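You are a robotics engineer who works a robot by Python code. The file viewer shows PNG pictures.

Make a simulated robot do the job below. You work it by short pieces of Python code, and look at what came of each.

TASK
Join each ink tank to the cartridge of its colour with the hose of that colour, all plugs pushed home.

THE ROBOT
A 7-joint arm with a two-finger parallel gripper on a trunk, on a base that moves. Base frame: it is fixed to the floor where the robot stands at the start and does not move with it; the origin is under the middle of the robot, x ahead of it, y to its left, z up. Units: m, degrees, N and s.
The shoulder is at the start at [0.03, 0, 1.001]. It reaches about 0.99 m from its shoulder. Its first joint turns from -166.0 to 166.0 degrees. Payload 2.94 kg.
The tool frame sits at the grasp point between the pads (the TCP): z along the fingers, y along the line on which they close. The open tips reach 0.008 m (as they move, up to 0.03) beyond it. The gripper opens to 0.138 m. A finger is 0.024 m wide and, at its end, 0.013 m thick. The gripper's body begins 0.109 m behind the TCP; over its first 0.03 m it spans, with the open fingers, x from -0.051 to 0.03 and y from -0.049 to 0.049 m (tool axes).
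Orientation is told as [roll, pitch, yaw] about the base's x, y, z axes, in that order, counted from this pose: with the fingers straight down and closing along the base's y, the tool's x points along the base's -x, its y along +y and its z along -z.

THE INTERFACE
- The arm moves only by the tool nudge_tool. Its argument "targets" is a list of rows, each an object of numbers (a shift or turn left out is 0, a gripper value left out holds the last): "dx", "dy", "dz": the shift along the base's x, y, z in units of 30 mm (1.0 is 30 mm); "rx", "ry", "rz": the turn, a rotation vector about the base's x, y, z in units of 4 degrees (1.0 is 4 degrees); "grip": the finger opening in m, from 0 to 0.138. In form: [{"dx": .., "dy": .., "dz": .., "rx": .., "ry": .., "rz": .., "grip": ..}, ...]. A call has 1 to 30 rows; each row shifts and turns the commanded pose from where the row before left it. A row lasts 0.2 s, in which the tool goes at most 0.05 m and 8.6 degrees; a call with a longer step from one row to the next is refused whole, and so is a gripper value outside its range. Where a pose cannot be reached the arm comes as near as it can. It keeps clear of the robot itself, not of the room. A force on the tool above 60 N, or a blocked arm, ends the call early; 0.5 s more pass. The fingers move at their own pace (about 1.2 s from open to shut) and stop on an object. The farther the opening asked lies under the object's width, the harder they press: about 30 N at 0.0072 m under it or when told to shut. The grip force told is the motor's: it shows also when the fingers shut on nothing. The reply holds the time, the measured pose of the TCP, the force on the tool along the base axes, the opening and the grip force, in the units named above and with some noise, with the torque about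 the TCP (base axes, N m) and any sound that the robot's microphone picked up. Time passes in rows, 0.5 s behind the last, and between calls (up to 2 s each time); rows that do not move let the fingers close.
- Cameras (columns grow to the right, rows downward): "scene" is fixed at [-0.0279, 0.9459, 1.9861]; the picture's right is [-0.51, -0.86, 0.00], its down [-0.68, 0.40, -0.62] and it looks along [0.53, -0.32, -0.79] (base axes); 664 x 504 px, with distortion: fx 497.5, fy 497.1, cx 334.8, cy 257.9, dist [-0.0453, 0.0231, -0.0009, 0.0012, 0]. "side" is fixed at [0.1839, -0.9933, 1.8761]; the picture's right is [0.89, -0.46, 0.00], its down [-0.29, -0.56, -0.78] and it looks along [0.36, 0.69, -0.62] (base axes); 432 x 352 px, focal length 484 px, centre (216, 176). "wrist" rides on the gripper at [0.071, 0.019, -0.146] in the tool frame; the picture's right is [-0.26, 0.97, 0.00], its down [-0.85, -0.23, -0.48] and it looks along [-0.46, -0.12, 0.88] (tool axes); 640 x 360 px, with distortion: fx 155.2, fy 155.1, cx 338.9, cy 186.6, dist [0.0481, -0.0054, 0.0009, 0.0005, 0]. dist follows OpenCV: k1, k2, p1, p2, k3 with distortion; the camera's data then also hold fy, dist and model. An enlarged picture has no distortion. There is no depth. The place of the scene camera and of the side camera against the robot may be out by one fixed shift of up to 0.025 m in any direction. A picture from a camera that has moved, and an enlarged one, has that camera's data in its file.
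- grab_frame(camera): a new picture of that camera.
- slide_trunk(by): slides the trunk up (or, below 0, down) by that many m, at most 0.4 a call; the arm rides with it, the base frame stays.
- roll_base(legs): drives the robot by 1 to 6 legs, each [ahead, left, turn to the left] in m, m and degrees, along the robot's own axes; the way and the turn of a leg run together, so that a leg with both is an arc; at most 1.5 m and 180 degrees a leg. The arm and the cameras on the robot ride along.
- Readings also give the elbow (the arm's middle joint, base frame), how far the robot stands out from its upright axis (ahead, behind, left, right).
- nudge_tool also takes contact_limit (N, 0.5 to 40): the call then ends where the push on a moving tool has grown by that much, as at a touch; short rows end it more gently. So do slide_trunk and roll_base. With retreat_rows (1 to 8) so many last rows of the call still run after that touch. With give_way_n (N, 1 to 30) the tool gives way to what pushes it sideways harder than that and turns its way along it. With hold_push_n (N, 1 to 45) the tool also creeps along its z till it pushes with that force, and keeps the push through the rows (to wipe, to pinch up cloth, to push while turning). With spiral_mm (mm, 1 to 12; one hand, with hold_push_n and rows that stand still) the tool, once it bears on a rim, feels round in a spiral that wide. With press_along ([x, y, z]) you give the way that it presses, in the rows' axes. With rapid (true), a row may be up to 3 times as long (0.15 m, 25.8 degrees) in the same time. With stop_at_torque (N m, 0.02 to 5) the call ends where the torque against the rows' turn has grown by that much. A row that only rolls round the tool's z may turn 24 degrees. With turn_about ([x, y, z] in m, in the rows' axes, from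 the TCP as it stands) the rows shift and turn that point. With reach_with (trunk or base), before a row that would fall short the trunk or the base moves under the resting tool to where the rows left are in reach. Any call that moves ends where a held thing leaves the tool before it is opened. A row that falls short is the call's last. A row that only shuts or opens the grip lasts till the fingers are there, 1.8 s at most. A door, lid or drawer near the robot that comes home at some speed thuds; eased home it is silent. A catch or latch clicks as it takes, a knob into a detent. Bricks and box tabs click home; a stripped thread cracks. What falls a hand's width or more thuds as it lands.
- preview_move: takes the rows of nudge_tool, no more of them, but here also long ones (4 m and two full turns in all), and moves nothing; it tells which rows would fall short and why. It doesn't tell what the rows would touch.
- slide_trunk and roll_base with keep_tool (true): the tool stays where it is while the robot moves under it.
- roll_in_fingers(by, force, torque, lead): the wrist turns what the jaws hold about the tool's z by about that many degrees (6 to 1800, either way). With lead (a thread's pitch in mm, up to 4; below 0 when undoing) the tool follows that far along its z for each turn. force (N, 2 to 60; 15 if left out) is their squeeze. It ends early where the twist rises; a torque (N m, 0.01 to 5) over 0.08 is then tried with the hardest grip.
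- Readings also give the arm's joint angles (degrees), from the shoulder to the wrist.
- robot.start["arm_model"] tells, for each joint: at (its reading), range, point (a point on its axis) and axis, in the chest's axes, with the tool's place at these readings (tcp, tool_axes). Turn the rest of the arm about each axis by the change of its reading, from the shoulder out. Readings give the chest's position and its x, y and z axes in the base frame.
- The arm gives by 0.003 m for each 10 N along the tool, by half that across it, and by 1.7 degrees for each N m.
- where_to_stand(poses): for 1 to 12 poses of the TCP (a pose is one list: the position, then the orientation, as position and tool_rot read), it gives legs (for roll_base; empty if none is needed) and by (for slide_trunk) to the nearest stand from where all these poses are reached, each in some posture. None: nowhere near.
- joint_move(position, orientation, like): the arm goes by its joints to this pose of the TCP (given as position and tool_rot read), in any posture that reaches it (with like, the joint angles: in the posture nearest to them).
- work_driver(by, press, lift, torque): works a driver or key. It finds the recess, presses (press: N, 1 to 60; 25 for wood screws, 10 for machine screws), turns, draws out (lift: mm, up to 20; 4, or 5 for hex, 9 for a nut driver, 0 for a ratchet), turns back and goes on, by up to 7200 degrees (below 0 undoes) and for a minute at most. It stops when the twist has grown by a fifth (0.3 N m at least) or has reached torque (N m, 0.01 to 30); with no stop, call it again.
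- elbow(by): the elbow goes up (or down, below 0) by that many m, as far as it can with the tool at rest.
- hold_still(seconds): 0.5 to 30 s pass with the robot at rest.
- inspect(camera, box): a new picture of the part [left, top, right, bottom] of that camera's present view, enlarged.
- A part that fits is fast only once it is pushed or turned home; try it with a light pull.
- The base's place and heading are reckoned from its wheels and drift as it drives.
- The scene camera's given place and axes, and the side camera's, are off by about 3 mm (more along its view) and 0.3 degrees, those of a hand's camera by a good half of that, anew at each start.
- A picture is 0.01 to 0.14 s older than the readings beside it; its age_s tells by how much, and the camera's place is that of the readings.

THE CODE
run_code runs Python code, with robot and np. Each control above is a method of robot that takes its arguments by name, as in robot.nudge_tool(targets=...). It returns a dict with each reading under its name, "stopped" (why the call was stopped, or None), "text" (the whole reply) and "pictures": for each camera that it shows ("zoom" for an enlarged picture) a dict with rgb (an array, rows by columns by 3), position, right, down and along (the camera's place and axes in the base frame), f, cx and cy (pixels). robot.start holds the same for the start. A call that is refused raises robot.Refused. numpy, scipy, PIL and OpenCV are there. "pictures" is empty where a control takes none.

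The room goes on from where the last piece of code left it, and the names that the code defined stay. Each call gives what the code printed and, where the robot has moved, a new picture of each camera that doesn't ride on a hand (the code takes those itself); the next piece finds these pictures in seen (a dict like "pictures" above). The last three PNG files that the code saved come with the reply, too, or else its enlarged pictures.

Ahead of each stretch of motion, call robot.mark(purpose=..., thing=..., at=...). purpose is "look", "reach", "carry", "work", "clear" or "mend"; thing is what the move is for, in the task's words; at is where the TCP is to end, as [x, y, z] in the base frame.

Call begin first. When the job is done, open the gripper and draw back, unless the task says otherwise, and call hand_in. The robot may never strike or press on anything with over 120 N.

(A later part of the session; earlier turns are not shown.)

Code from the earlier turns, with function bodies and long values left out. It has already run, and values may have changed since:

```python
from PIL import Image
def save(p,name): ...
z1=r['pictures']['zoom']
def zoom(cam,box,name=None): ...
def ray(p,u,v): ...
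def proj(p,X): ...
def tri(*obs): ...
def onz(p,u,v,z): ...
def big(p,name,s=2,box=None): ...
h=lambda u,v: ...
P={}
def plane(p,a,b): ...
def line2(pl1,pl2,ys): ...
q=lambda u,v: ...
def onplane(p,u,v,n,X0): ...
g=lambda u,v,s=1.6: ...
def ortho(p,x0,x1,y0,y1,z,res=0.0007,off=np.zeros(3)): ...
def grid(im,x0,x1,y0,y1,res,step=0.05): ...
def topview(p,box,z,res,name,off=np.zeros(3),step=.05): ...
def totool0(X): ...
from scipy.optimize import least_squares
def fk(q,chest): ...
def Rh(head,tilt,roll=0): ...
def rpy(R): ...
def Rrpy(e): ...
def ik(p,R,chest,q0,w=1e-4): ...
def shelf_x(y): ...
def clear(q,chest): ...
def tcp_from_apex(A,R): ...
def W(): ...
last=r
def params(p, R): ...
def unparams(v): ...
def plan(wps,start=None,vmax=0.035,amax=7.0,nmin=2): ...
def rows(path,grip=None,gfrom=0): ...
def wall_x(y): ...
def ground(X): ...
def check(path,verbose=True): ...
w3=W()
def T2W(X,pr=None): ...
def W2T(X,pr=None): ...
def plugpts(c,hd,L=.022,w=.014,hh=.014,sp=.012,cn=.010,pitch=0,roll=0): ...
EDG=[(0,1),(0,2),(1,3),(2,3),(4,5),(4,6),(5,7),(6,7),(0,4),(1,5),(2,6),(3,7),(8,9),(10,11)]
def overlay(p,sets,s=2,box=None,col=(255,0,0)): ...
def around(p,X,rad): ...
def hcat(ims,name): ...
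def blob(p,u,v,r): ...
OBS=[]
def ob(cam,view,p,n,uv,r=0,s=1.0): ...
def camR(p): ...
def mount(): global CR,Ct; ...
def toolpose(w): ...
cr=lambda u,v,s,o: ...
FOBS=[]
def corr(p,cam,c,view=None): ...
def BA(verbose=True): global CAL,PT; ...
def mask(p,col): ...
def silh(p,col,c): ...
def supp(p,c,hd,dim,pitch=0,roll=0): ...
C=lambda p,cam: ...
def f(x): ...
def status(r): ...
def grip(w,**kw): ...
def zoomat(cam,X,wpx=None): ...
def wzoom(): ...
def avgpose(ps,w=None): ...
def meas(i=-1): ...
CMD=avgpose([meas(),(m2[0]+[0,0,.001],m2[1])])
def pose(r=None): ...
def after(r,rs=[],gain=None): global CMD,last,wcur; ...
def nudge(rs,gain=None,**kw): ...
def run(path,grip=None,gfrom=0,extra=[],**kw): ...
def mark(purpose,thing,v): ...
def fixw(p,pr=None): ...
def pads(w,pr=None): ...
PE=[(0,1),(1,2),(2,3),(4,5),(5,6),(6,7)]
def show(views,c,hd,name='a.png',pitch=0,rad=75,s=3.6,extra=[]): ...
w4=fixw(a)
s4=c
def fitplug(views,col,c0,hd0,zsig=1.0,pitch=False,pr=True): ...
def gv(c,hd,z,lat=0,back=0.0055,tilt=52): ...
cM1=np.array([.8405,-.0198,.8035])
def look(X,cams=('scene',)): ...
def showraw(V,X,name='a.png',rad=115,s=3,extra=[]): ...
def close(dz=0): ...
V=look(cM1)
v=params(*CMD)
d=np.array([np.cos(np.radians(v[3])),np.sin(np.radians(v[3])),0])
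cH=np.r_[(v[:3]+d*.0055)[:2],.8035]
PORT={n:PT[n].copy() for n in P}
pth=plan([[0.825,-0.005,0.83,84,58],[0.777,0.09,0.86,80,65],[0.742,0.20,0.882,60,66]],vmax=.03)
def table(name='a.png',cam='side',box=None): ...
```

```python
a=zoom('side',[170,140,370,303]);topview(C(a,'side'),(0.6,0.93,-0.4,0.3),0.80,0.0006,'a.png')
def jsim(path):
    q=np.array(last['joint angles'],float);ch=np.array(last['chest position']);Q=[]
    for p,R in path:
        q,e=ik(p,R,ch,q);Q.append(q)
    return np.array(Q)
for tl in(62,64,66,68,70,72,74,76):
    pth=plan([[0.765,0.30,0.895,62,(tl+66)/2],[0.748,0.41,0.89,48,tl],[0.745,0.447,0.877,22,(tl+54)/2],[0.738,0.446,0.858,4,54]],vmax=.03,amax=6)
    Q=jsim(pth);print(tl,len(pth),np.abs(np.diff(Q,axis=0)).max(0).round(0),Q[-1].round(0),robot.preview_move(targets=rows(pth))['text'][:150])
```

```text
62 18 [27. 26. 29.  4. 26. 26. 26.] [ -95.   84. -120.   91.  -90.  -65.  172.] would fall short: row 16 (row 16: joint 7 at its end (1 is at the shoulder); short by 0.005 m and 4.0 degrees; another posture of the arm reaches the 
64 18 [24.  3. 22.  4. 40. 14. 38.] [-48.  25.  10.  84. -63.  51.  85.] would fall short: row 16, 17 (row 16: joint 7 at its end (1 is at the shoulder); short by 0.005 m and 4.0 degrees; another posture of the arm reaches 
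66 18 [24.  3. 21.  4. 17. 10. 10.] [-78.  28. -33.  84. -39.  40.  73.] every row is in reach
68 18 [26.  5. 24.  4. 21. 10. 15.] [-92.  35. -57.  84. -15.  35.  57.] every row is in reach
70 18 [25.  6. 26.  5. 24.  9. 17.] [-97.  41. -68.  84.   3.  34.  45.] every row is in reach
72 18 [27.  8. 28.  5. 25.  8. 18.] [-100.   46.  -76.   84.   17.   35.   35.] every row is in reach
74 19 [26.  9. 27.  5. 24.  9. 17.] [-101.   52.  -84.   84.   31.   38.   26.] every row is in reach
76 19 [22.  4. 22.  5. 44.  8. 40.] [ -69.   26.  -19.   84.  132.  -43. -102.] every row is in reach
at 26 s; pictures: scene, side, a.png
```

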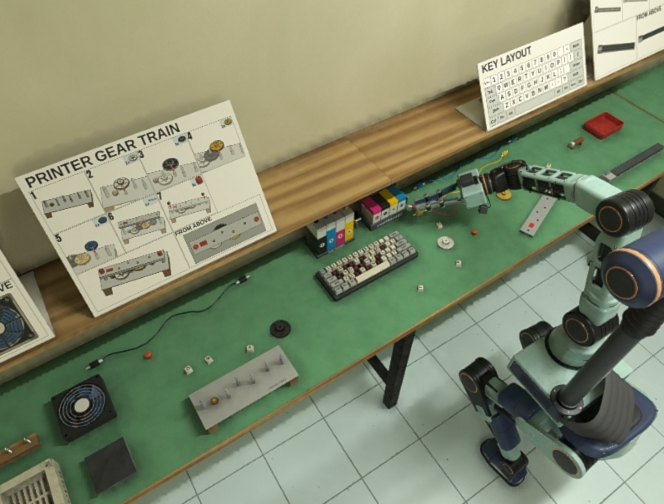

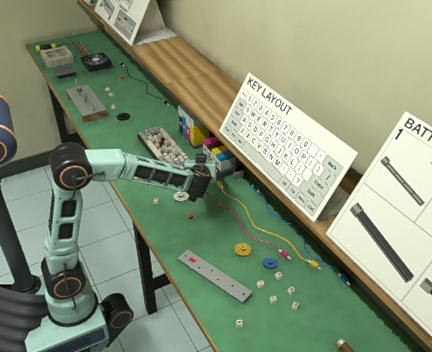

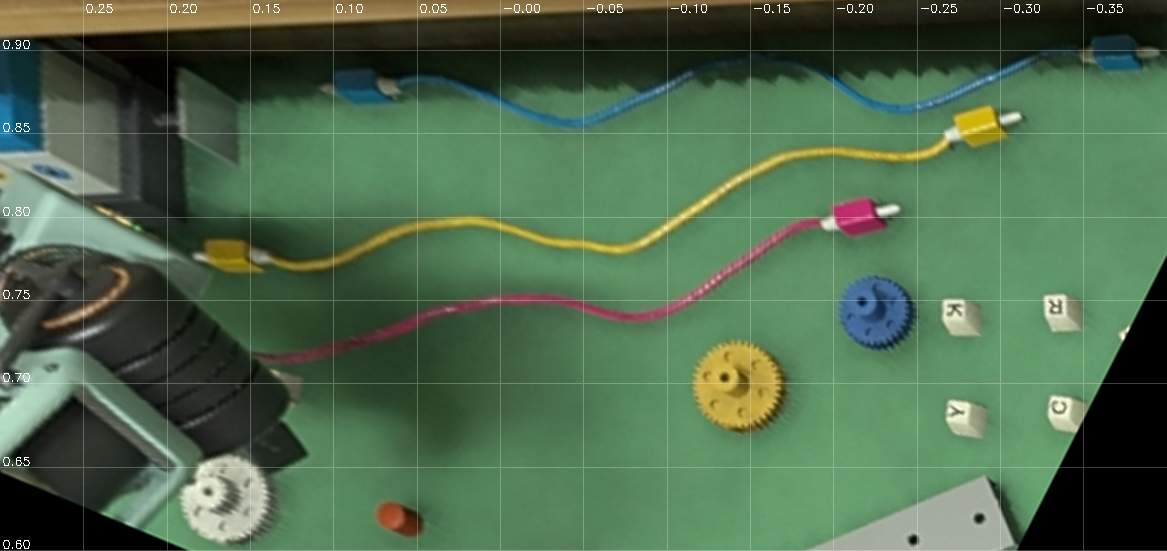

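```python
def mk(tl): return plan([[0.768,0.30,0.935,60,(tl+66)/2+2],[0.762,0.40,0.94,47,tl],[0.745,0.446,0.90,22,(tl+54)/2+2],[0.738,0.446,0.858,4,54]],vmax=.028,amax=5.5)
for tl in(70,73,76,79,82):
    pth=mk(tl)
    Q=jsim(pth);print(tl,len(pth),np.abs(np.diff(Q,axis=0)).max(0).round(0),Q[-1].round(0),robot.preview_move(targets=rows(pth))['text'][:150]);check(pth,tl==76)
```

```text
70 19 [39.  5. 38.  4. 21. 11. 16.] [-87.  31. -48.  84. -25.  37.  64.] every row is in reach
rows 18 ikerr 0.000 shelf 0.014 wall 0.115 ground 0.038 q end [-87.  31. -48.  84. -25.  37.  64.]
73 20 [29.  7. 29.  4. 28. 10. 21.] [-98.  42. -71.  84.   7.  34.  42.] every row is in reach
rows 19 ikerr 0.000 shelf 0.017 wall 0.116 ground 0.038 q end [-98.  42. -71.  84.   7.  34.  42.]
76 20 [29.  9. 28.  5. 30.  8. 24.] [-101.   53.  -85.   84.   33.   38.   24.] every row is in reach
0 [ 0.742  0.2    0.882 59.982 65.969 -0.056] [   1.    8.   -4.  112. -100.  -58.   68.] ik 0.000 shelf 0.049 wall 0.144 ground 0.080
1 [ 0.746  0.208  0.889 59.986 66.74  -0.048] [  0.   9.  -4. 111. -99. -57.  69.] ik 0.000 shelf 0.045 wall 0.140 ground 0.084
2 [ 0.753  0.225  0.902 59.993 68.224 -0.034] [ -1.   9.  -3. 110. -98. -56.  69.] ik 0.000 shelf 0.037 wall 0.133 ground 0.092
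3 [ 0.76   0.247  0.917 59.998 69.969 -0.018] [ -2.   9.  -2. 108. -96. -55.  70.] ik 0.000 shelf 0.029 wall 0.125 ground 0.101
4 [ 0.766  0.272  0.928 60.    71.565 -0.005] [ -4.  10.  -0. 107. -94. -52.  70.] ik 0.000 shelf 0.023 wall 0.119 ground 0.097
5 [ 0.768  0.298  0.935 60.    72.924 -0.   ] [ -6.  10.   1. 106. -91. -50.  70.] ik 0.000 shelf 0.021 wall 0.116 ground 0.103
6 [ 0.767  0.325  0.937 58.768 73.991  0.   ] [ -8.  10.   3. 107. -87. -45.  68.] ik 0.000 shelf 0.027 wall 0.117 ground 0.104
7 [ 0.766  0.352  0.938 55.862 74.89   0.   ] [-11.   9.   5. 108. -80. -39.  64.] ik 0.000 shelf 0.039 wall 0.119 ground 0.105
8 [ 0.764  0.378  0.94  51.865 75.627  0.   ] [-15.   9.   7. 110. -70. -31.  58.] ik 0.000 shelf 0.054 wall 0.124 ground 0.060
9 [ 0.762  0.401  0.94  46.746 75.998  0.   ] [-21.   8.   7. 111. -54. -22.  46.] ik 0.000 shelf 0.073 wall 0.130 ground 0.060
10 [ 0.759  0.417  0.936 41.517 75.188  0.   ] [-32.   8.   1. 111. -30. -16.  27.] ik 0.000 shelf 0.094 wall 0.136 ground 0.058
11 [ 0.755  0.428  0.929 36.47  73.57   0.   ] [-53.   9. -16. 110.  -0. -12.   3.] ik 0.000 shelf 0.120 wall 0.143 ground 0.096
12 [ 0.751  0.438  0.919 31.564 71.561  0.   ] [-82.  14. -44. 108.  21.  -9. -10.] ik 0.000 shelf 0.142 wall 0.149 ground 0.088
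13 [ 0.748  0.444  0.91  26.751 69.335  0.   ] [-99.  22. -64. 105.  29.  -3.  -6.] ik 0.000 shelf 0.151 wall 0.154 ground 0.080
14 [ 0.745  0.446  0.9   21.992 66.996  0.   ] [-105.   32.  -74.  102.   32.    4.   -0.] ik 0.000 shelf 0.156 wall 0.159 ground 0.072
15 [ 0.743  0.446  0.891 17.365 64.412  0.   ] [-107.   39.  -80.   99.   34.   12.    7.] ik 0.000 shelf 0.156 wall 0.163 ground 0.064
16 [ 0.741  0.446  0.881 12.967 61.451  0.   ] [-106.   45.  -83.   95.   34.   21.   13.] ik 0.000 shelf 0.153 wall 0.166 ground 0.056
17 [ 0.739  0.446  0.871  8.781 58.198  0.   ] [-104.   50.  -85.   90.   34.   29.   18.] ik 0.000 shelf 0.147 wall 0.167 ground 0.048
18 [ 0.738  0.446  0.862  5.567 55.43   0.   ] [-102.   52.  -85.   86.   34.   35.   22.] ik 0.000 shelf 0.139 wall 0.168 ground 0.041
19 [ 0.738  0.446  0.858  4.    54.     0.   ] [-101.   53.  -85.   84.   33.   38.   24.] ik 0.000 shelf 0.135 wall 0.169 ground 0.038
rows 19 ikerr 0.000 shelf 0.021 wall 0.116 ground 0.038 q end [-101.   53.  -85.   84.   33.   38.   24.]
79 20 [15.  2. 12.  5. 29.  7. 24.] [ -63.   25.  -11.   84.  128.  -45. -100.] every row is in reach
rows 19 ikerr 0.000 shelf 0.026 wall 0.116 ground 0.038 q end [ -63.   25.  -11.   84.  128.  -45. -100.]
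82 20 [11.  2.  6.  5. 26.  6. 21.] [-56.  25.  -1.  84. 123. -48. -97.] every row is in reach
rows 19 ikerr 0.000 shelf 0.030 wall 0.117 ground 0.038 q end [-56.  25.  -1.  84. 123. -48. -97.]
at 26 s; pictures: scene, side
```

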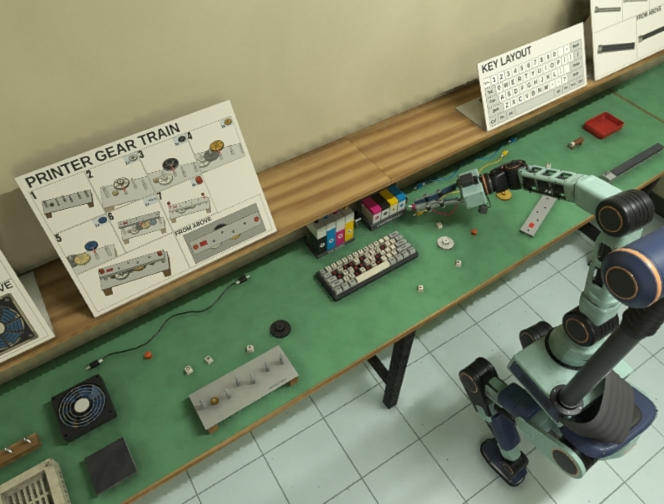

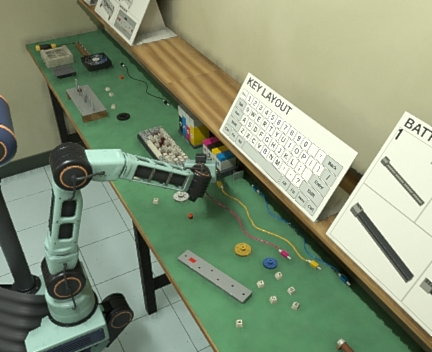

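```python
pth=plan([[0.765,0.30,0.932,59,71],[0.760,0.40,0.935,46,68],[0.745,0.446,0.897,22,62],[0.740,0.4455,0.853,3,53]],vmax=.028,amax=5.5)
check(pth,False);t=robot.preview_move(targets=rows(pth))['text'];print(t)
if t.startswith('every'):
    run(pth)
    table();table('b.png','scene');big(wzoom(),'c.png',1.6)
```

```text
rows 18 ikerr 0.000 shelf 0.023 wall 0.119 ground 0.033 q end [-43.  26.  16.  83. -64.  53.  85.]
would fall short: row 16, 17, 18 (row 16: joint 7 at its end (1 is at the shoulder); short by 0.003 m and 2.0 degrees; another posture of the arm reaches the last pose; with reach_with the robot looks for a place from which the rows are in reach)
at 26 s; pictures: scene, side
```

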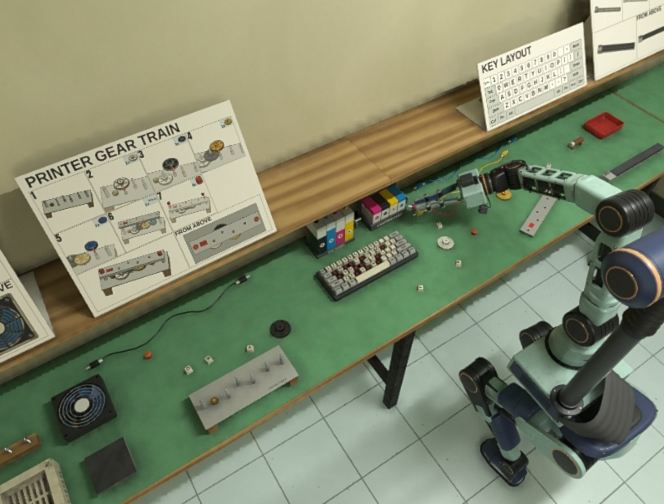

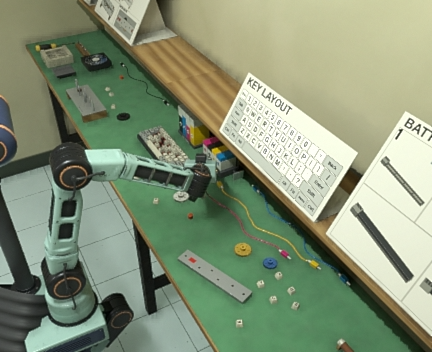

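```python
def cross(path,q3=0):
    # tool z in forearm frame (left, up) with joint 3 fixed; returns 'up' angle where 'left' changes sign
    ch=np.array(last['chest position']);q=np.array(last['joint angles'],float);out=[]
    for p,R in path:
        wr=p-R[:,2]*.272
        s=least_squares(lambda x:fk(np.r_[x[0],x[1],q3,x[2],0,0,0],ch)[2][5]-wr,q[[0,1,3]]);q[[0,1,3]]=s.x
        ax=fk(np.r_[s.x[0],s.x[1],q3,s.x[2],0,0,0],ch)[3]
        out.append(np.degrees([np.arctan2(R[:,2]@ax[5],R[:,2]@ax[4]),np.arcsin(R[:,2]@np.cross(ax[4],ax[5]))]))
    o=np.array(out)
    return [(i,round(float(o[i,1]+(o[i+1,1]-o[i,1])*o[i,0]/(o[i,0]-o[i+1,0])),1)) for i in range(len(o)-1) if o[i,0]*o[i+1,0]<=0]
def prev(path): return robot.preview_move(targets=rows(path)[:30])['text'][:110]
def mk(tl): return plan([[0.765,0.30,0.932,59,71],[0.760,0.40,0.935,46,tl],[0.745,0.446,0.897,22,tl-6],[0.740,0.4455,0.853,3,53]],vmax=.028,amax=5.5)
for tl in(66,68,69,70,71,72,74):
    pth=mk(tl);print(tl,cross(pth),cross(pth,-15),prev(pth))
```

```text
66 [(10, -5.8)] [(10, -6.1)] would fall short: row 17, 18 (row 17: joint 7 at its end (1 is at the shoulder); short by 0.01 m and 6.0 degre
68 [(10, -1.6)] [(10, -1.9)] would fall short: row 16, 17, 18 (row 16: joint 7 at its end (1 is at the shoulder); short by 0.003 m and 2.0 
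69 [(10, 0.6)] [(10, 0.2)] every row is in reach
70 [(10, 2.8)] [(10, 2.5)] every row is in reach
71 [(10, 5.3)] [(10, 5.1)] every row is in reach
72 [(10, 7.1)] [(10, 6.9)] every row is in reach
74 [(10, 10.9)] [(10, 10.7)] every row is in reach
at 26 s; pictures: scene, side
```

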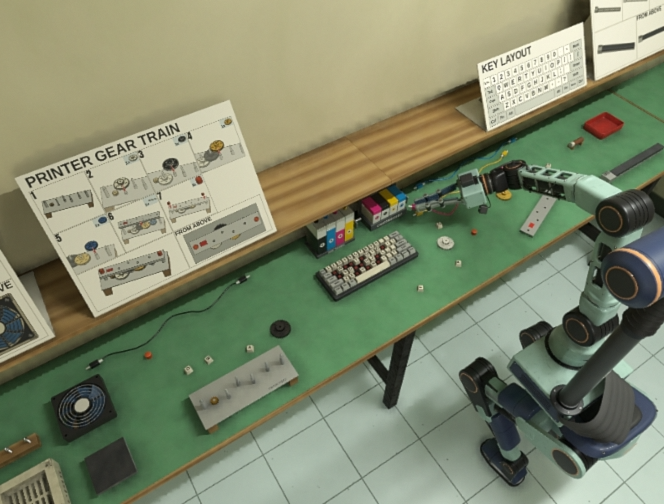

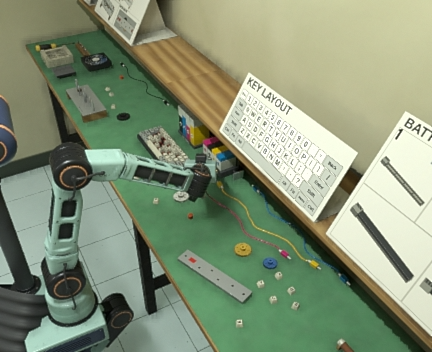

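```python
pth=mk(70);check(pth,False)
run(pth)
table();table('b.png','scene');w5=fixw(wzoom());big(w5,'c.png',1.6)
```

```text
rows 18 ikerr 0.000 shelf 0.023 wall 0.119 ground 0.033 q end [-88.  33. -50.  83. -21.  37.  61.]
t 30.4 stopped None | apex [ 0.7399  0.4454  0.8529  2.9799 52.9621 -0.0093] | F [0.2, 0.0, 0.2] T [-0.01, -0.02, 0.03] w 0.0129 gf 30.2
   q [-95.8  41.5 -67.   82.4   3.   36.3  45.4] chest [0.1716 0.001  0.8113] shelf clr 0.120
   meas-cmd mm [-0.6 -0.7 -0.6] deg [-0.1  -0.19 -0.05]
at 30 s; pictures: scene, side, a.png, b.png, c.png
```

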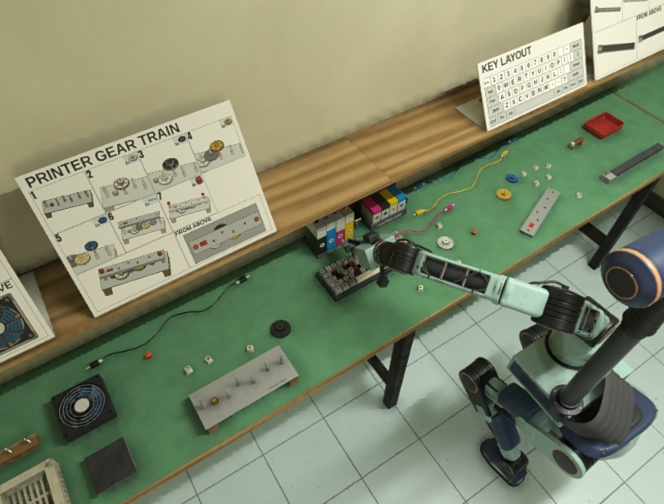

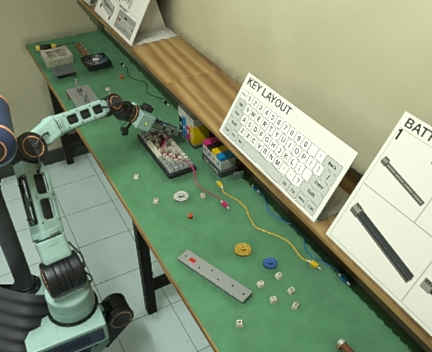

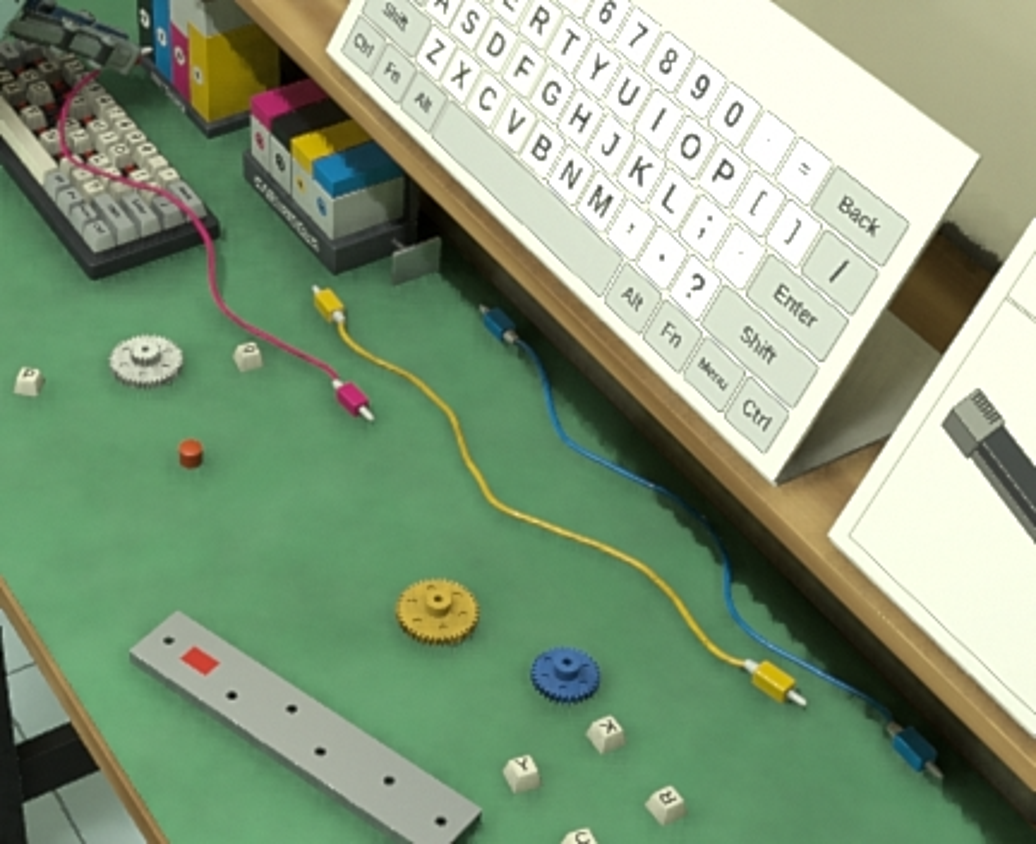

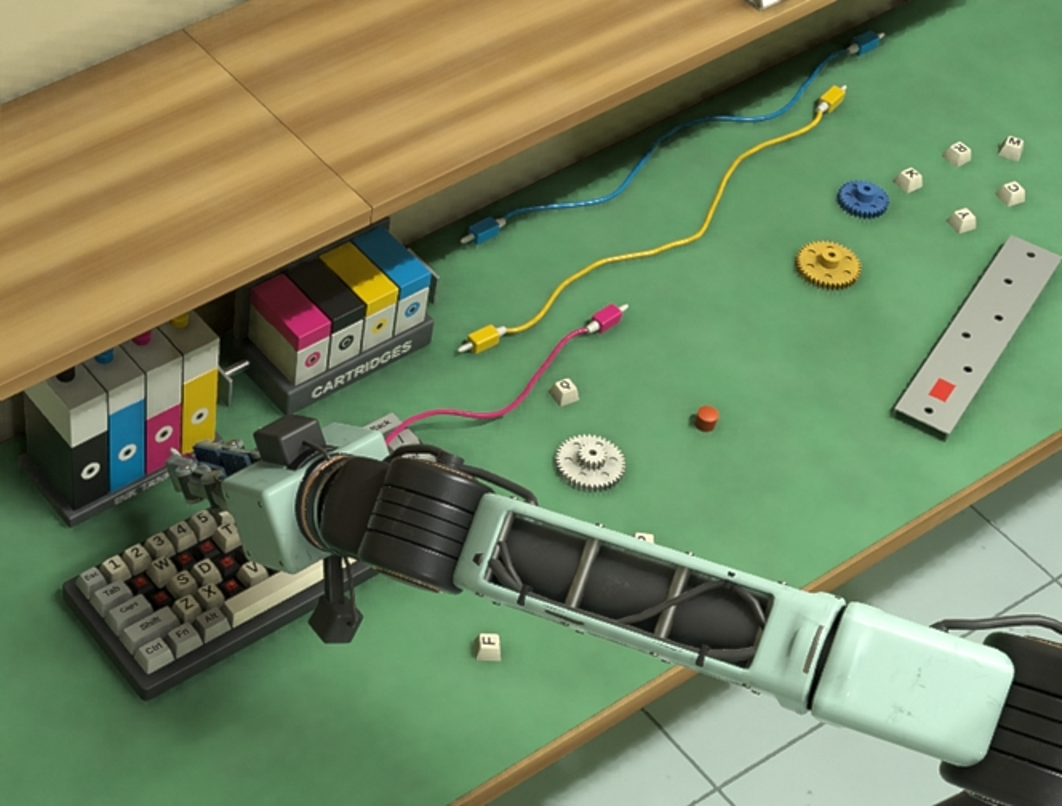

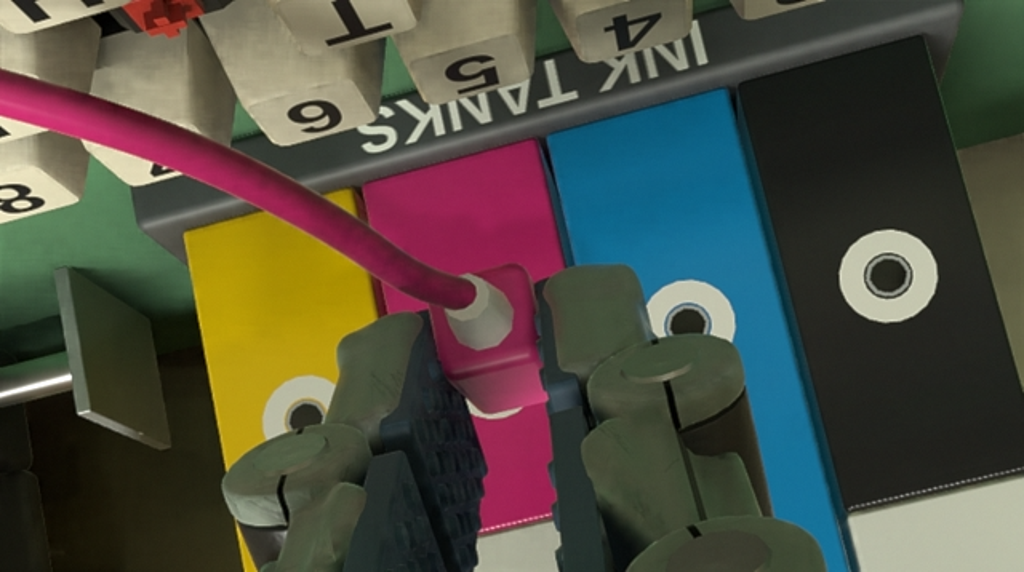

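```python
V=[C(w5,'wrist'),C(zoomat('side',PORT['Tm']),'side'),C(zoomat('scene',PORT['Tm']),'scene')]
NR=np.array([np.cos(np.radians(2.55)),np.sin(np.radians(2.55)),0])
for n,uv in[('Tk',(888,276)),('Tc',(688,323)),('Ty',(307,417))]:
    X=onplane(V[0],*g(*uv),NR,PORT[n]);print(n,X,((X-PORT[n])*1000).round(1))
PC=np.array([0.0057,0,0.0315]);PTILT=52
def held():
    v=params(*CMD);return T2W(PC)[0],v[3],v[4]-PTILT
def showheld(V,name='a.png',rad=80,s=3.2):
    c_,hd,pt=held();M=plugpts(c_,hd,.023,.0128,.0128,sp=.0135,pitch=pt)
    ex=[(M,EDG),(pads(last['width']),PE),(np.array(list(PORT.values())),None)]
    k=[1,2,1.6]
    top=[overlay(p,[],s*kk,around(p,M[8],rad/kk))[:500,:500] for p,kk in zip(V,k)];bot=[overlay(p,ex,s*kk,around(p,M[8],rad/kk),col=(0,255,0))[:500,:500] for p,kk in zip(V,k)]
    Image.fromarray(np.vstack([np.hstack(top),np.hstack(bot)])).save(name)
showheld(V)
print('key 6 top',tri((V[0],*g(312,118)),(C(z1,'scene'),283,431)))
```

```text
Tk [0.7855 0.505  0.8496] [ 0.3 -6.3  1.6]
Tc [0.7869 0.4732 0.8492] [ 0.3 -5.7  1.4]
Ty [0.7897 0.4096 0.8492] [ 0.2 -4.6  1.5]
key 6 top (array([0.728 , 0.4391, 0.824 ]), [0.009988037717973549, 0.009988037717973462])
at 30 s; pictures: a.png
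```

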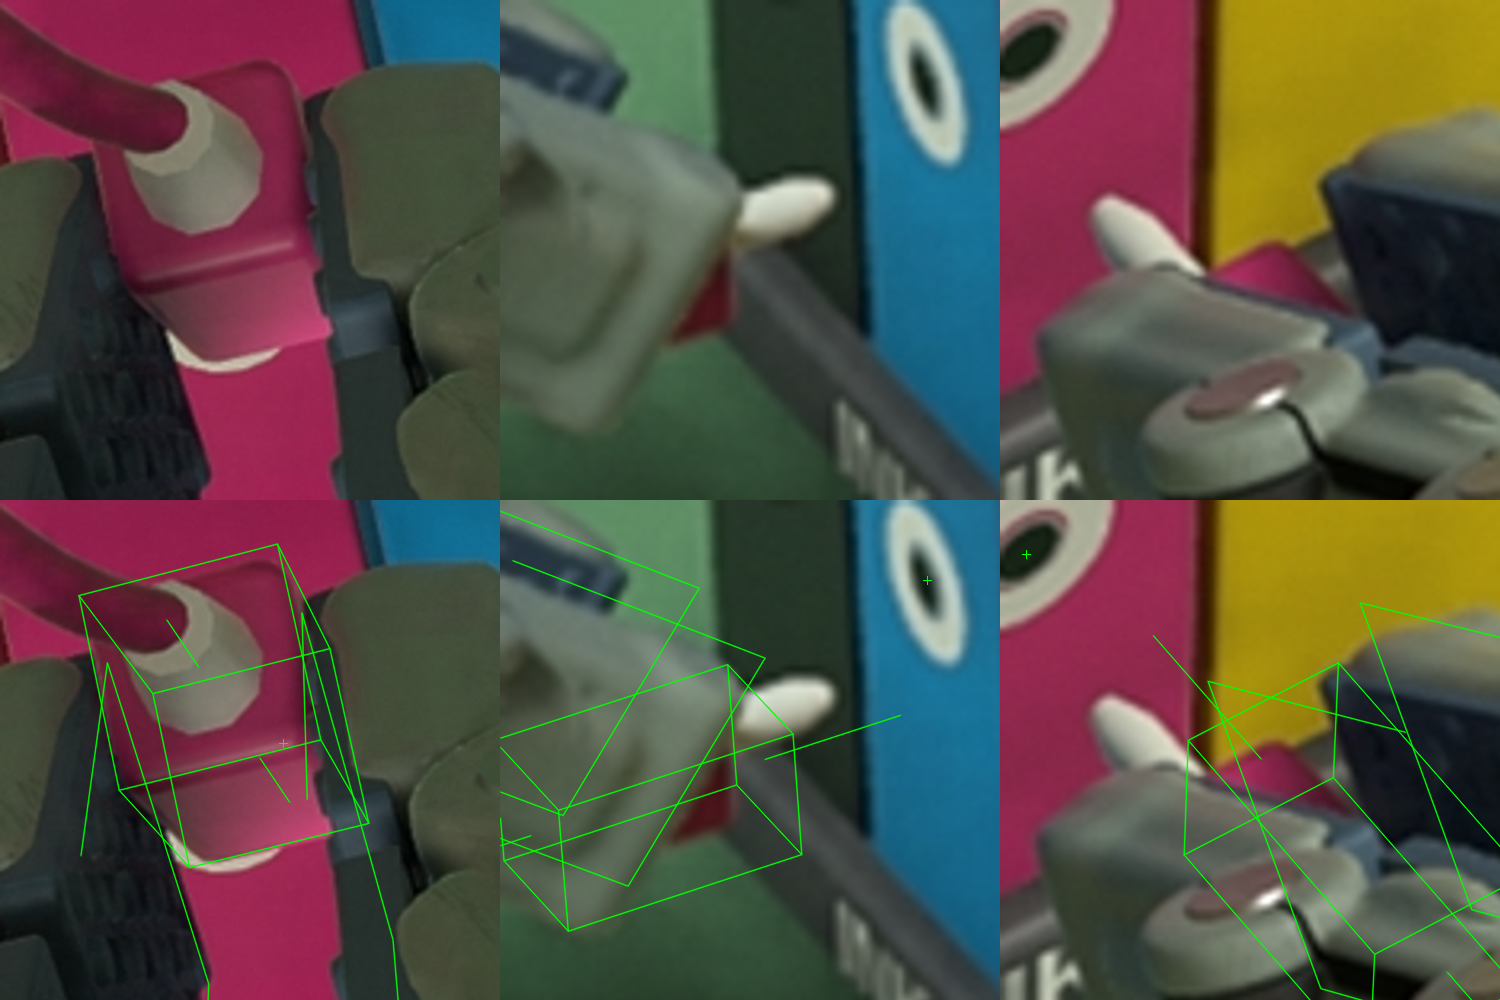

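```python
def uncrop(V,i,u,v,rad=80,s=3.2):
    c_,hd,pt=held();M=plugpts(c_,hd,.023,.0128,.0128,sp=.0135,pitch=pt);kk=[1,2,1.6][i]
    b=[int(x) for x in around(V[i],M[8],rad/kk)];return np.array(cr(u-500*i,v,s*kk,b[:2]))
uS=uncrop(V,1,834,190);uC=uncrop(V,2,1102,198)
d5=zoomat('side',PORT['Tm']);s5=zoomat('scene',PORT['Tm'])
for n,uv in[('Tk',(888,276)),('Tc',(688,323)),('Ty',(307,417))]:ob('wrist',5,w5,n,g(*uv),0,1 if n=='Tk' else 1.5)
TIPT=PC+0.025*np.array([-np.cos(np.radians(52)),0,np.sin(np.radians(52))])
TOBS=[(o[0],3,o[2],toolpose(w3),np.array([o[5]*.0112,o[6]*.0145,.0297]),o[7]) for o in FOBS]
p4=toolpose(w4)
TOBS+=[('scene',4,s4,p4,np.array([.0112,-.0118,.0297]),np.array(cr(252,405,5,(340,100)))),('scene',4,s4,p4,np.array([-.0112,.0118,.0297]),np.array(cr(290,455,5,(340,100)))),
 ('side',5,d5,CMD,TIPT,uS),('scene',5,s5,CMD,TIPT,uC)]
VS={0:(1,.15),2:(1,.15),3:(1,.15)}
def BA(verbose=True):
    global CAL,PT
    sig={'wrist':[2,2,2,.2,.2,.2],'scene':[4,4,4,.3,.3,.3],'side':[4,4,4,.3,.3,.3],'shift':[15]*3,('e',0):[4,4,.3]}
    for v in set(o[1] for o in OBS if o[0]=='wrist')|set(o[1] for o in TOBS):a,b=VS.get(v,(.7,.1));sig[('v',v)]=[a]*3+[b]*3
    names=sorted(set(o[3] for o in OBS))
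    X0={n:tri(*[(o[2],*o[4]) for o in OBS if o[3]==n])[0] for n in names}
    keys=list(sig);sg=np.concatenate([sig[k] for k in keys])
    def unpack(x):
        c={};i=0
        for k in keys:c[k]=x[i:i+len(sig[k])]*np.array(sig[k]);i+=len(sig[k])
        return c,{n:X0[n]+x[i+3*j:i+3*j+3]*1e-3 for j,n in enumerate(names)}
    def f(x):
        c,X=unpack(x);res=[];cache={}
        def pj(cam,view,p,Y):
            k=(id(p),view)
            if k not in cache:cache[k]=corr(p,cam,c,view)
            return proj(cache[k],Y)
        for cam,view,p,n,uv,s in OBS:res.append((pj(cam,view,p,X[n])-uv)/(.6*s))
        for cam,view,p,pr,Y,uv in TOBS:
            Y=T2W(Y,pr)[0]+(0 if cam=='wrist' else c[('v',view)][:3]*1e-3)
            res.append((pj(cam,None,p,Y)-uv)/1.)
        e=np.concatenate(res);e=np.sign(e)*2*np.sqrt(np.log1p((e/2)**2))
        return np.r_[e,x[:len(sg)]]
    s=least_squares(f,np.zeros(len(sg)+3*len(names)) if 'XBA' not in globals() else XBA,max_nfev=60)
    CAL,PT=unpack(s.x)
    if verbose:
        for k in keys:print(k,CAL[k].round(2))
        for j,n in enumerate(names):print(n,PT[n])
        e=s.fun[:2*(len(OBS)+len(TOBS))].reshape(-1,2);print('rms',e.std(),'big',[((OBS+TOBS)[i][0],(OBS+TOBS)[i][1],i,e[i].round(1)) for i in np.where(np.abs(e).max(1)>1.7)[0]])
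tipX=tri((V[1],*uS),(V[2],*uC));print('tip rel port (fixed cams)',tipX[0]-PORT['Tm'],tipX[1],'=> port in arm frame',T2W(TIPT)[0]-(tipX[0]-PORT['Tm']))
CAL0=CAL
BA()
```

```text
tip rel port (fixed cams) [-0.0214  0.0066  0.0095] [0.00019625072711330243, 0.00019625072711325668] => port in arm frame [0.7916 0.4404 0.8476]
wrist [ 1.66 -1.64 -0.14  0.13  0.02  0.14]
scene [-0.88  0.18  1.6  -0.28  0.13  0.21]
side [ 0.68  0.36 -1.9   0.01 -0.14  0.14]
shift [-2.76  7.49 -4.21]
('e', 0) [-0.17  0.67 -0.04]
('v', 0) [-0.01  0.04 -0.32 -0.02  0.03 -0.02]
('v', 2) [ 1.42 -0.16 -0.94  0.09 -0.05 -0.  ]
('v', 3) [-0.55  0.66  0.16 -0.17 -0.05  0.02]
('v', 4) [-0.04 -0.82  0.67 -0.   -0.    0.  ]
('v', 5) [-0.37  0.54 -0.13 -0.02  0.14  0.02]
Cc [0.7996 0.2091 0.8487]
Ck [0.797  0.2732 0.8489]
Cm [0.7956 0.3051 0.8489]
Cy [0.7982 0.2412 0.8488]
Tc [0.7888 0.4735 0.8492]
Tk [0.7874 0.5055 0.8496]
Tm [0.7901 0.4414 0.8491]
Ty [0.7914 0.4093 0.8491]
gb [ 0.7424 -0.226   0.8138]
gy [ 0.6978 -0.1449  0.8155]
h1 [ 0.5511 -0.1523  0.8097]
h2 [ 0.5785 -0.1781  0.8096]
h3 [ 0.5789 -0.2145  0.8094]
h4 [ 0.6046 -0.2517  0.8091]
h5 [ 0.6171 -0.2905  0.809 ]
m1t [ 0.845  -0.0002  0.8054]
y2t [ 0.7855 -0.3017  0.8041]
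rms 0.5344504184605291 big [('wrist', 3, np.int64(29), array([-0.6, -1.8])), ('wrist', 3, np.int64(66), array([-1. , -2.7])), ('scene', 4, np.int64(71), array([-1.8,  0.2])), ('side', 5, np.int64(73), array([1.7, 1.7]))]
at 30 s; pictures: 126_zoom.png, 127_zoom.png
```

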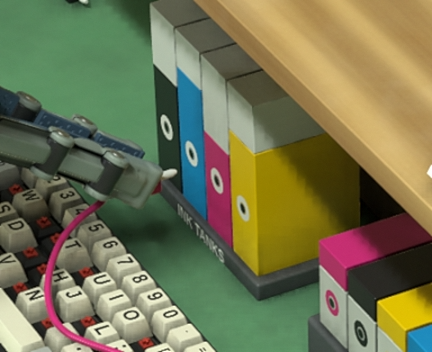

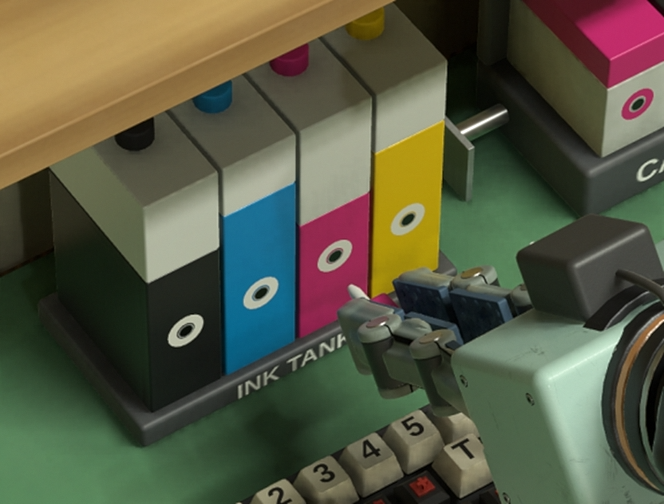

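```python
PORT={n:PT[n].copy() for n in P};ZT=0.798
def at_port(X,gap,tip=None,tilt=None,hd=2.55):
    R=Rh(hd,PTILT if tilt is None else tilt);p=np.array(X)-NR*gap-R@(TIPT if tip is None else tip)
    return params(p,R).tolist()
XP=np.array([0.791,0.4407,0.8485])
pth=plan([at_port(XP,0.003)],vmax=.012);check(pth,False);run(pth)
V=look(PORT['Tm'],('side','scene'));showheld(V)
```

```text
rows 4 ikerr 0.000 shelf 0.101 wall 0.149 ground 0.026 q end [-92.  42. -65.  81.   4.  36.  44.]
t 31.6 stopped None | apex [ 0.7576  0.4392  0.8447  2.5426 52.0262 -0.0013] | F [0.0, -0.1, 0.5] T [0.0, -0.05, 0.02] w 0.0129 gf 30.3
   q [-91.8  41.9 -64.8  80.9   4.   36.1  44. ] chest [0.1715 0.001  0.8113] shelf clr 0.102
   meas-cmd mm [ 0.2 -0.2 -0.6] deg [-0.04  0.13 -0.01]
at 32 s; pictures: scene, side, a.png
```

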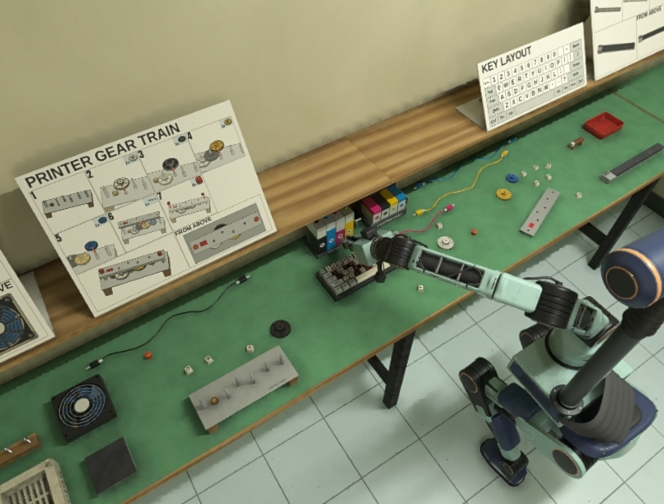

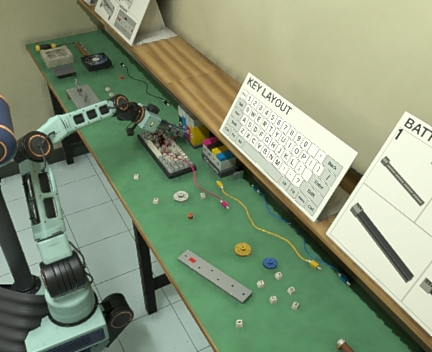

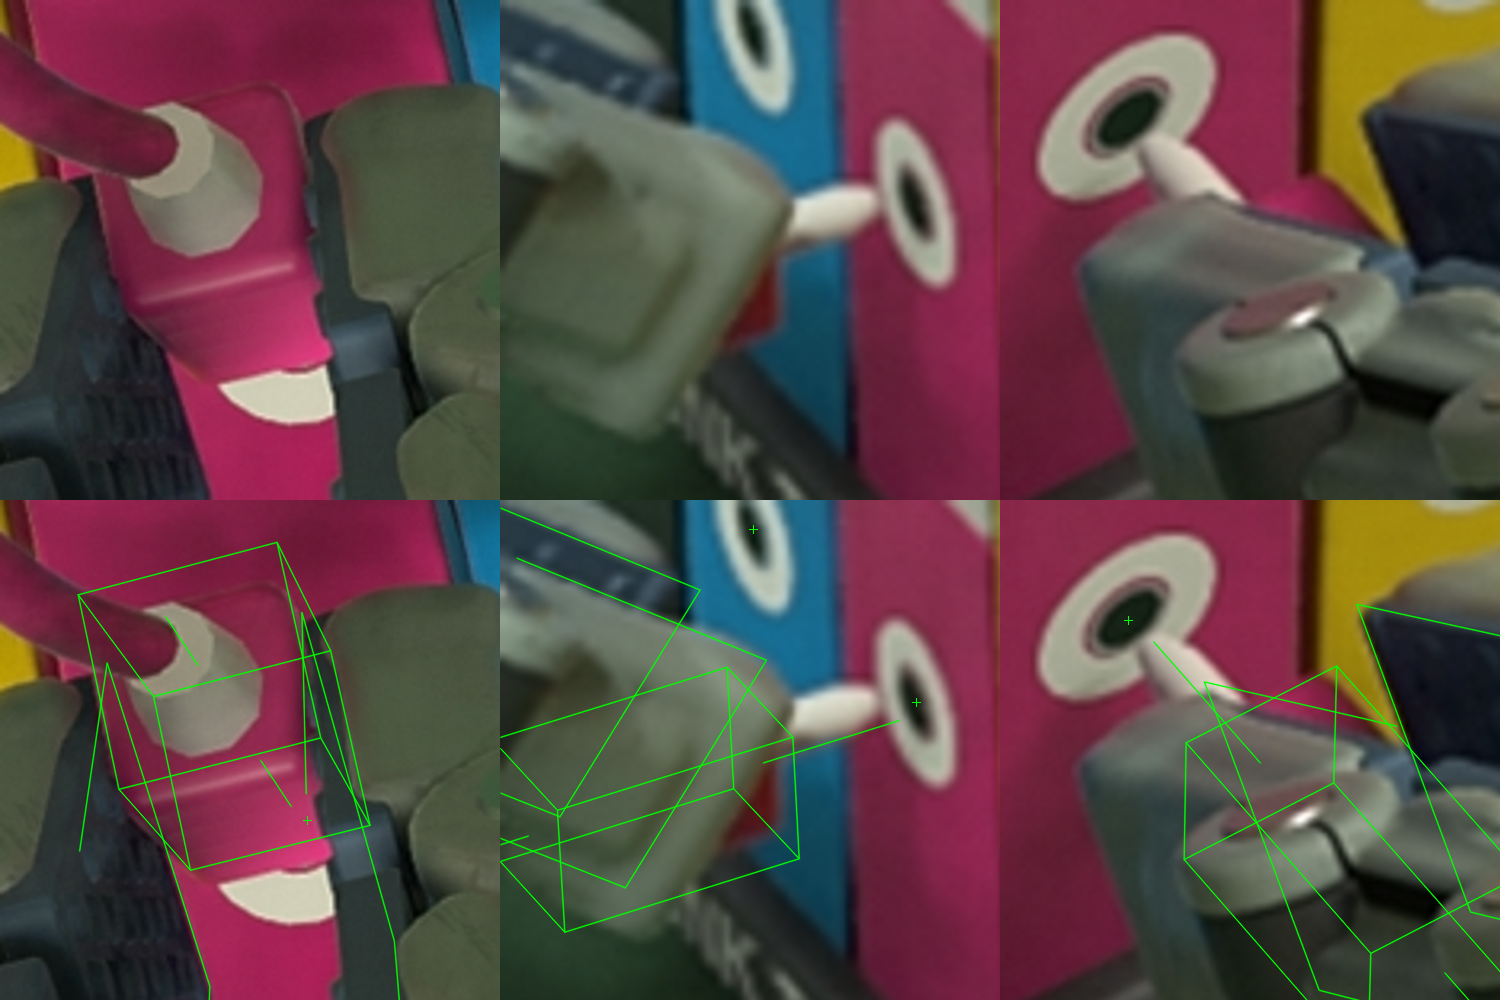

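```python
LAT=np.array([-NR[1],NR[0],0]);FR=np.stack([NR,LAT,[0,0,1]])
def rel(V,n,us,uc):
    X,e=tri((V[1],*uncrop(V,1,*us)),(V[2],*uncrop(V,2,*uc)));d=FR@(X-PORT[n]);print('tip rel port (along,left,up) mm',(d*1000).round(1),np.round(e,4),'tip in tool',W2T(X)[0],'model',TIPT);return d
d=rel(V,'Tm',(879,198),(1145,140))
wz=V[0];big(wz,'a.png',1.6)
print([((proj(wz,PORT[n])+.5)*1.6-.5).round(1) for n in('Tk','Tc','Ty')])
```

```text
tip rel port (along,left,up) mm [-3.2  0.6  1.2] [0.0001 0.0001] tip in tool [-0.0106  0.0014  0.0491] model [-0.0097  0.      0.0512]
[array([969.3, 276.9]), array([748.4, 329.6]), array([331. , 432.6])]
at 32 s; pictures: a.png
```

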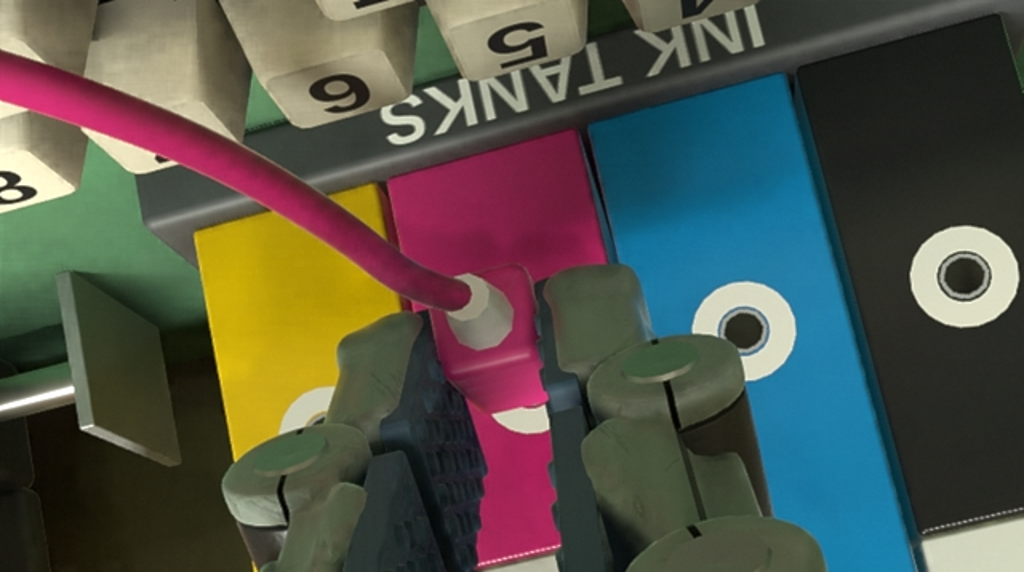

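```python
def step(a=0,l=0,u=0,**k):
    d=FR.T@np.array([a,l,u])/30.;return dict(dx=float(d[0]),dy=float(d[1]),dz=float(d[2]),**k)
def depth(n):
    m=meas();x=FR@(T2W(TIPT,m)[0]-PORT[n])*1000;c_=FR@(T2W(TIPT)[0]-PORT[n])*1000
    print('   tip meas',x.round(1),'cmd',c_.round(1),'F(port axes)',(FR@np.array(last.get('mean force',last['force']))).round(1))
mark('work','magenta hose, plug into the magenta tank',at_port(XP,-0.013))
nudge([step(1,-.5,-1.0)]+[step(1.5)]*10,contact_limit=12)
depth('Tm')
V=look(PORT['Tm'],('side','scene'));showheld(V)
```

```text
t 34.1 stopped None | apex [ 0.7736  0.4394  0.8437  2.5426 52.0262 -0.0013] | F [-9.4, -3.6, 0.7] T [-0.06, 0.16, -0.16] w 0.0129 gf 30.5
   q [-88.9  42.7 -63.1  78.2   4.7  37.3  43.1] chest [0.171  0.0008 0.8113] shelf clr 0.091
   meas-cmd mm [-4.7 -0.6 -0.1] deg [-0.46 -0.37 -0.18]
   tip meas [ 9.2 -1.9 -2.1] cmd [13.9 -1.3 -1.8] F(port axes) [-9.6 -3.2  0.7]
at 34 s; pictures: scene, side, a.png
```

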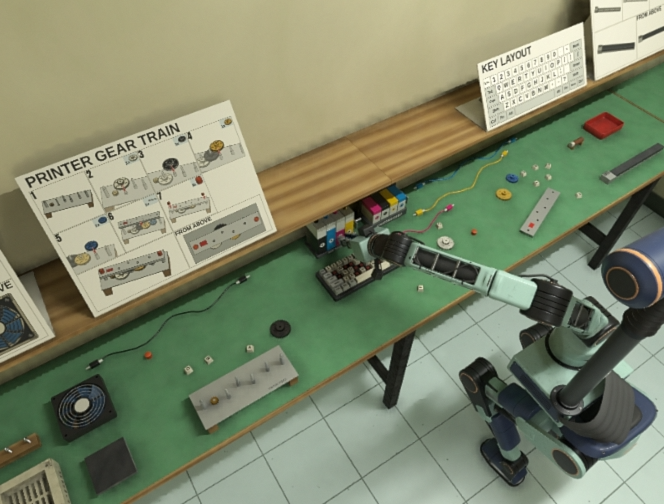

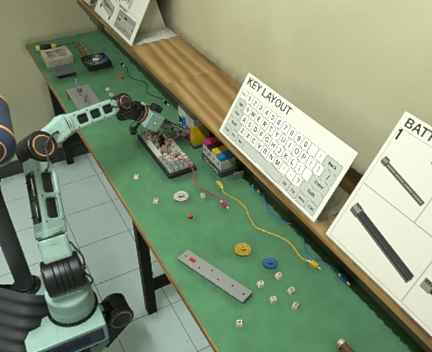

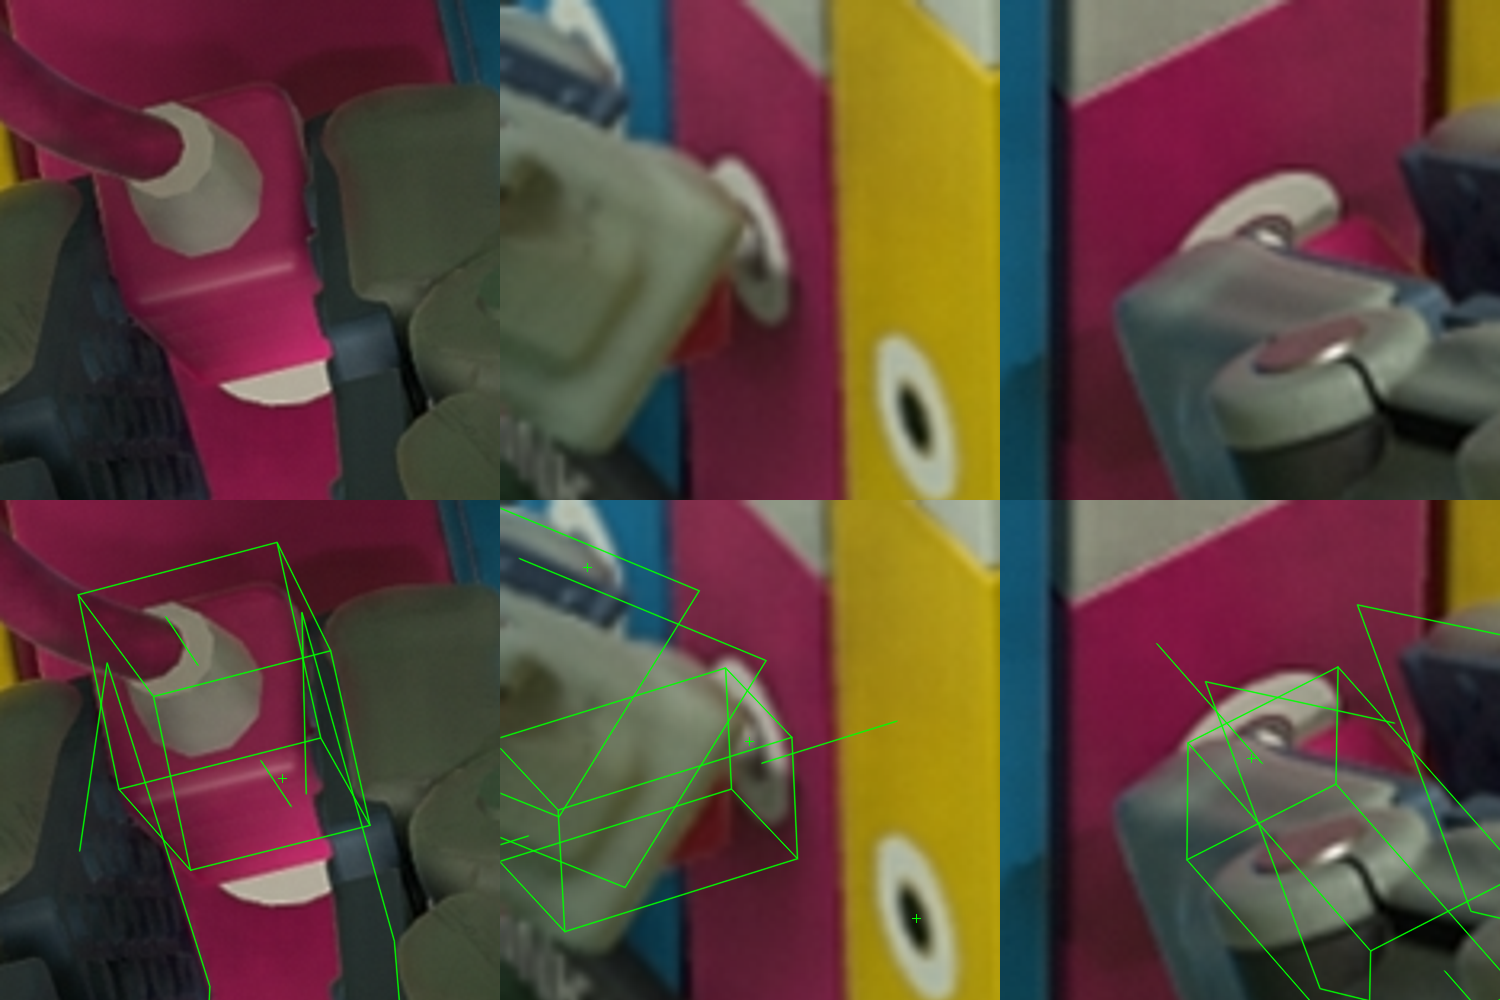

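```python
nudge([step(1.5,-.4),step(1.5,-.4)]+[step(1.5)]*3,contact_limit=16)
depth('Tm')
V=look(PORT['Tm'],('side','scene'));showheld(V)
```

```text
t 35.4 stopped None | apex [ 0.7812  0.4389  0.8437  2.5426 52.0262 -0.0013] | F [-17.0, -4.5, 1.7] T [-0.07, 0.29, -0.19] w 0.0129 gf 29.9
   q [-87.5  42.9 -62.2  77.    5.1  37.7  42.4] chest [0.1704 0.0003 0.8126] shelf clr 0.085
   >> heard: snap
   meas-cmd mm [-6.6  0.6  0.7] deg [-0.37 -0.61 -0.21]
   tip meas [14.9 -1.3 -1.4] cmd [21.4 -2.1 -1.8] F(port axes) [-17.2  -3.7   1.7]
at 35 s; pictures: scene, side, a.png
```

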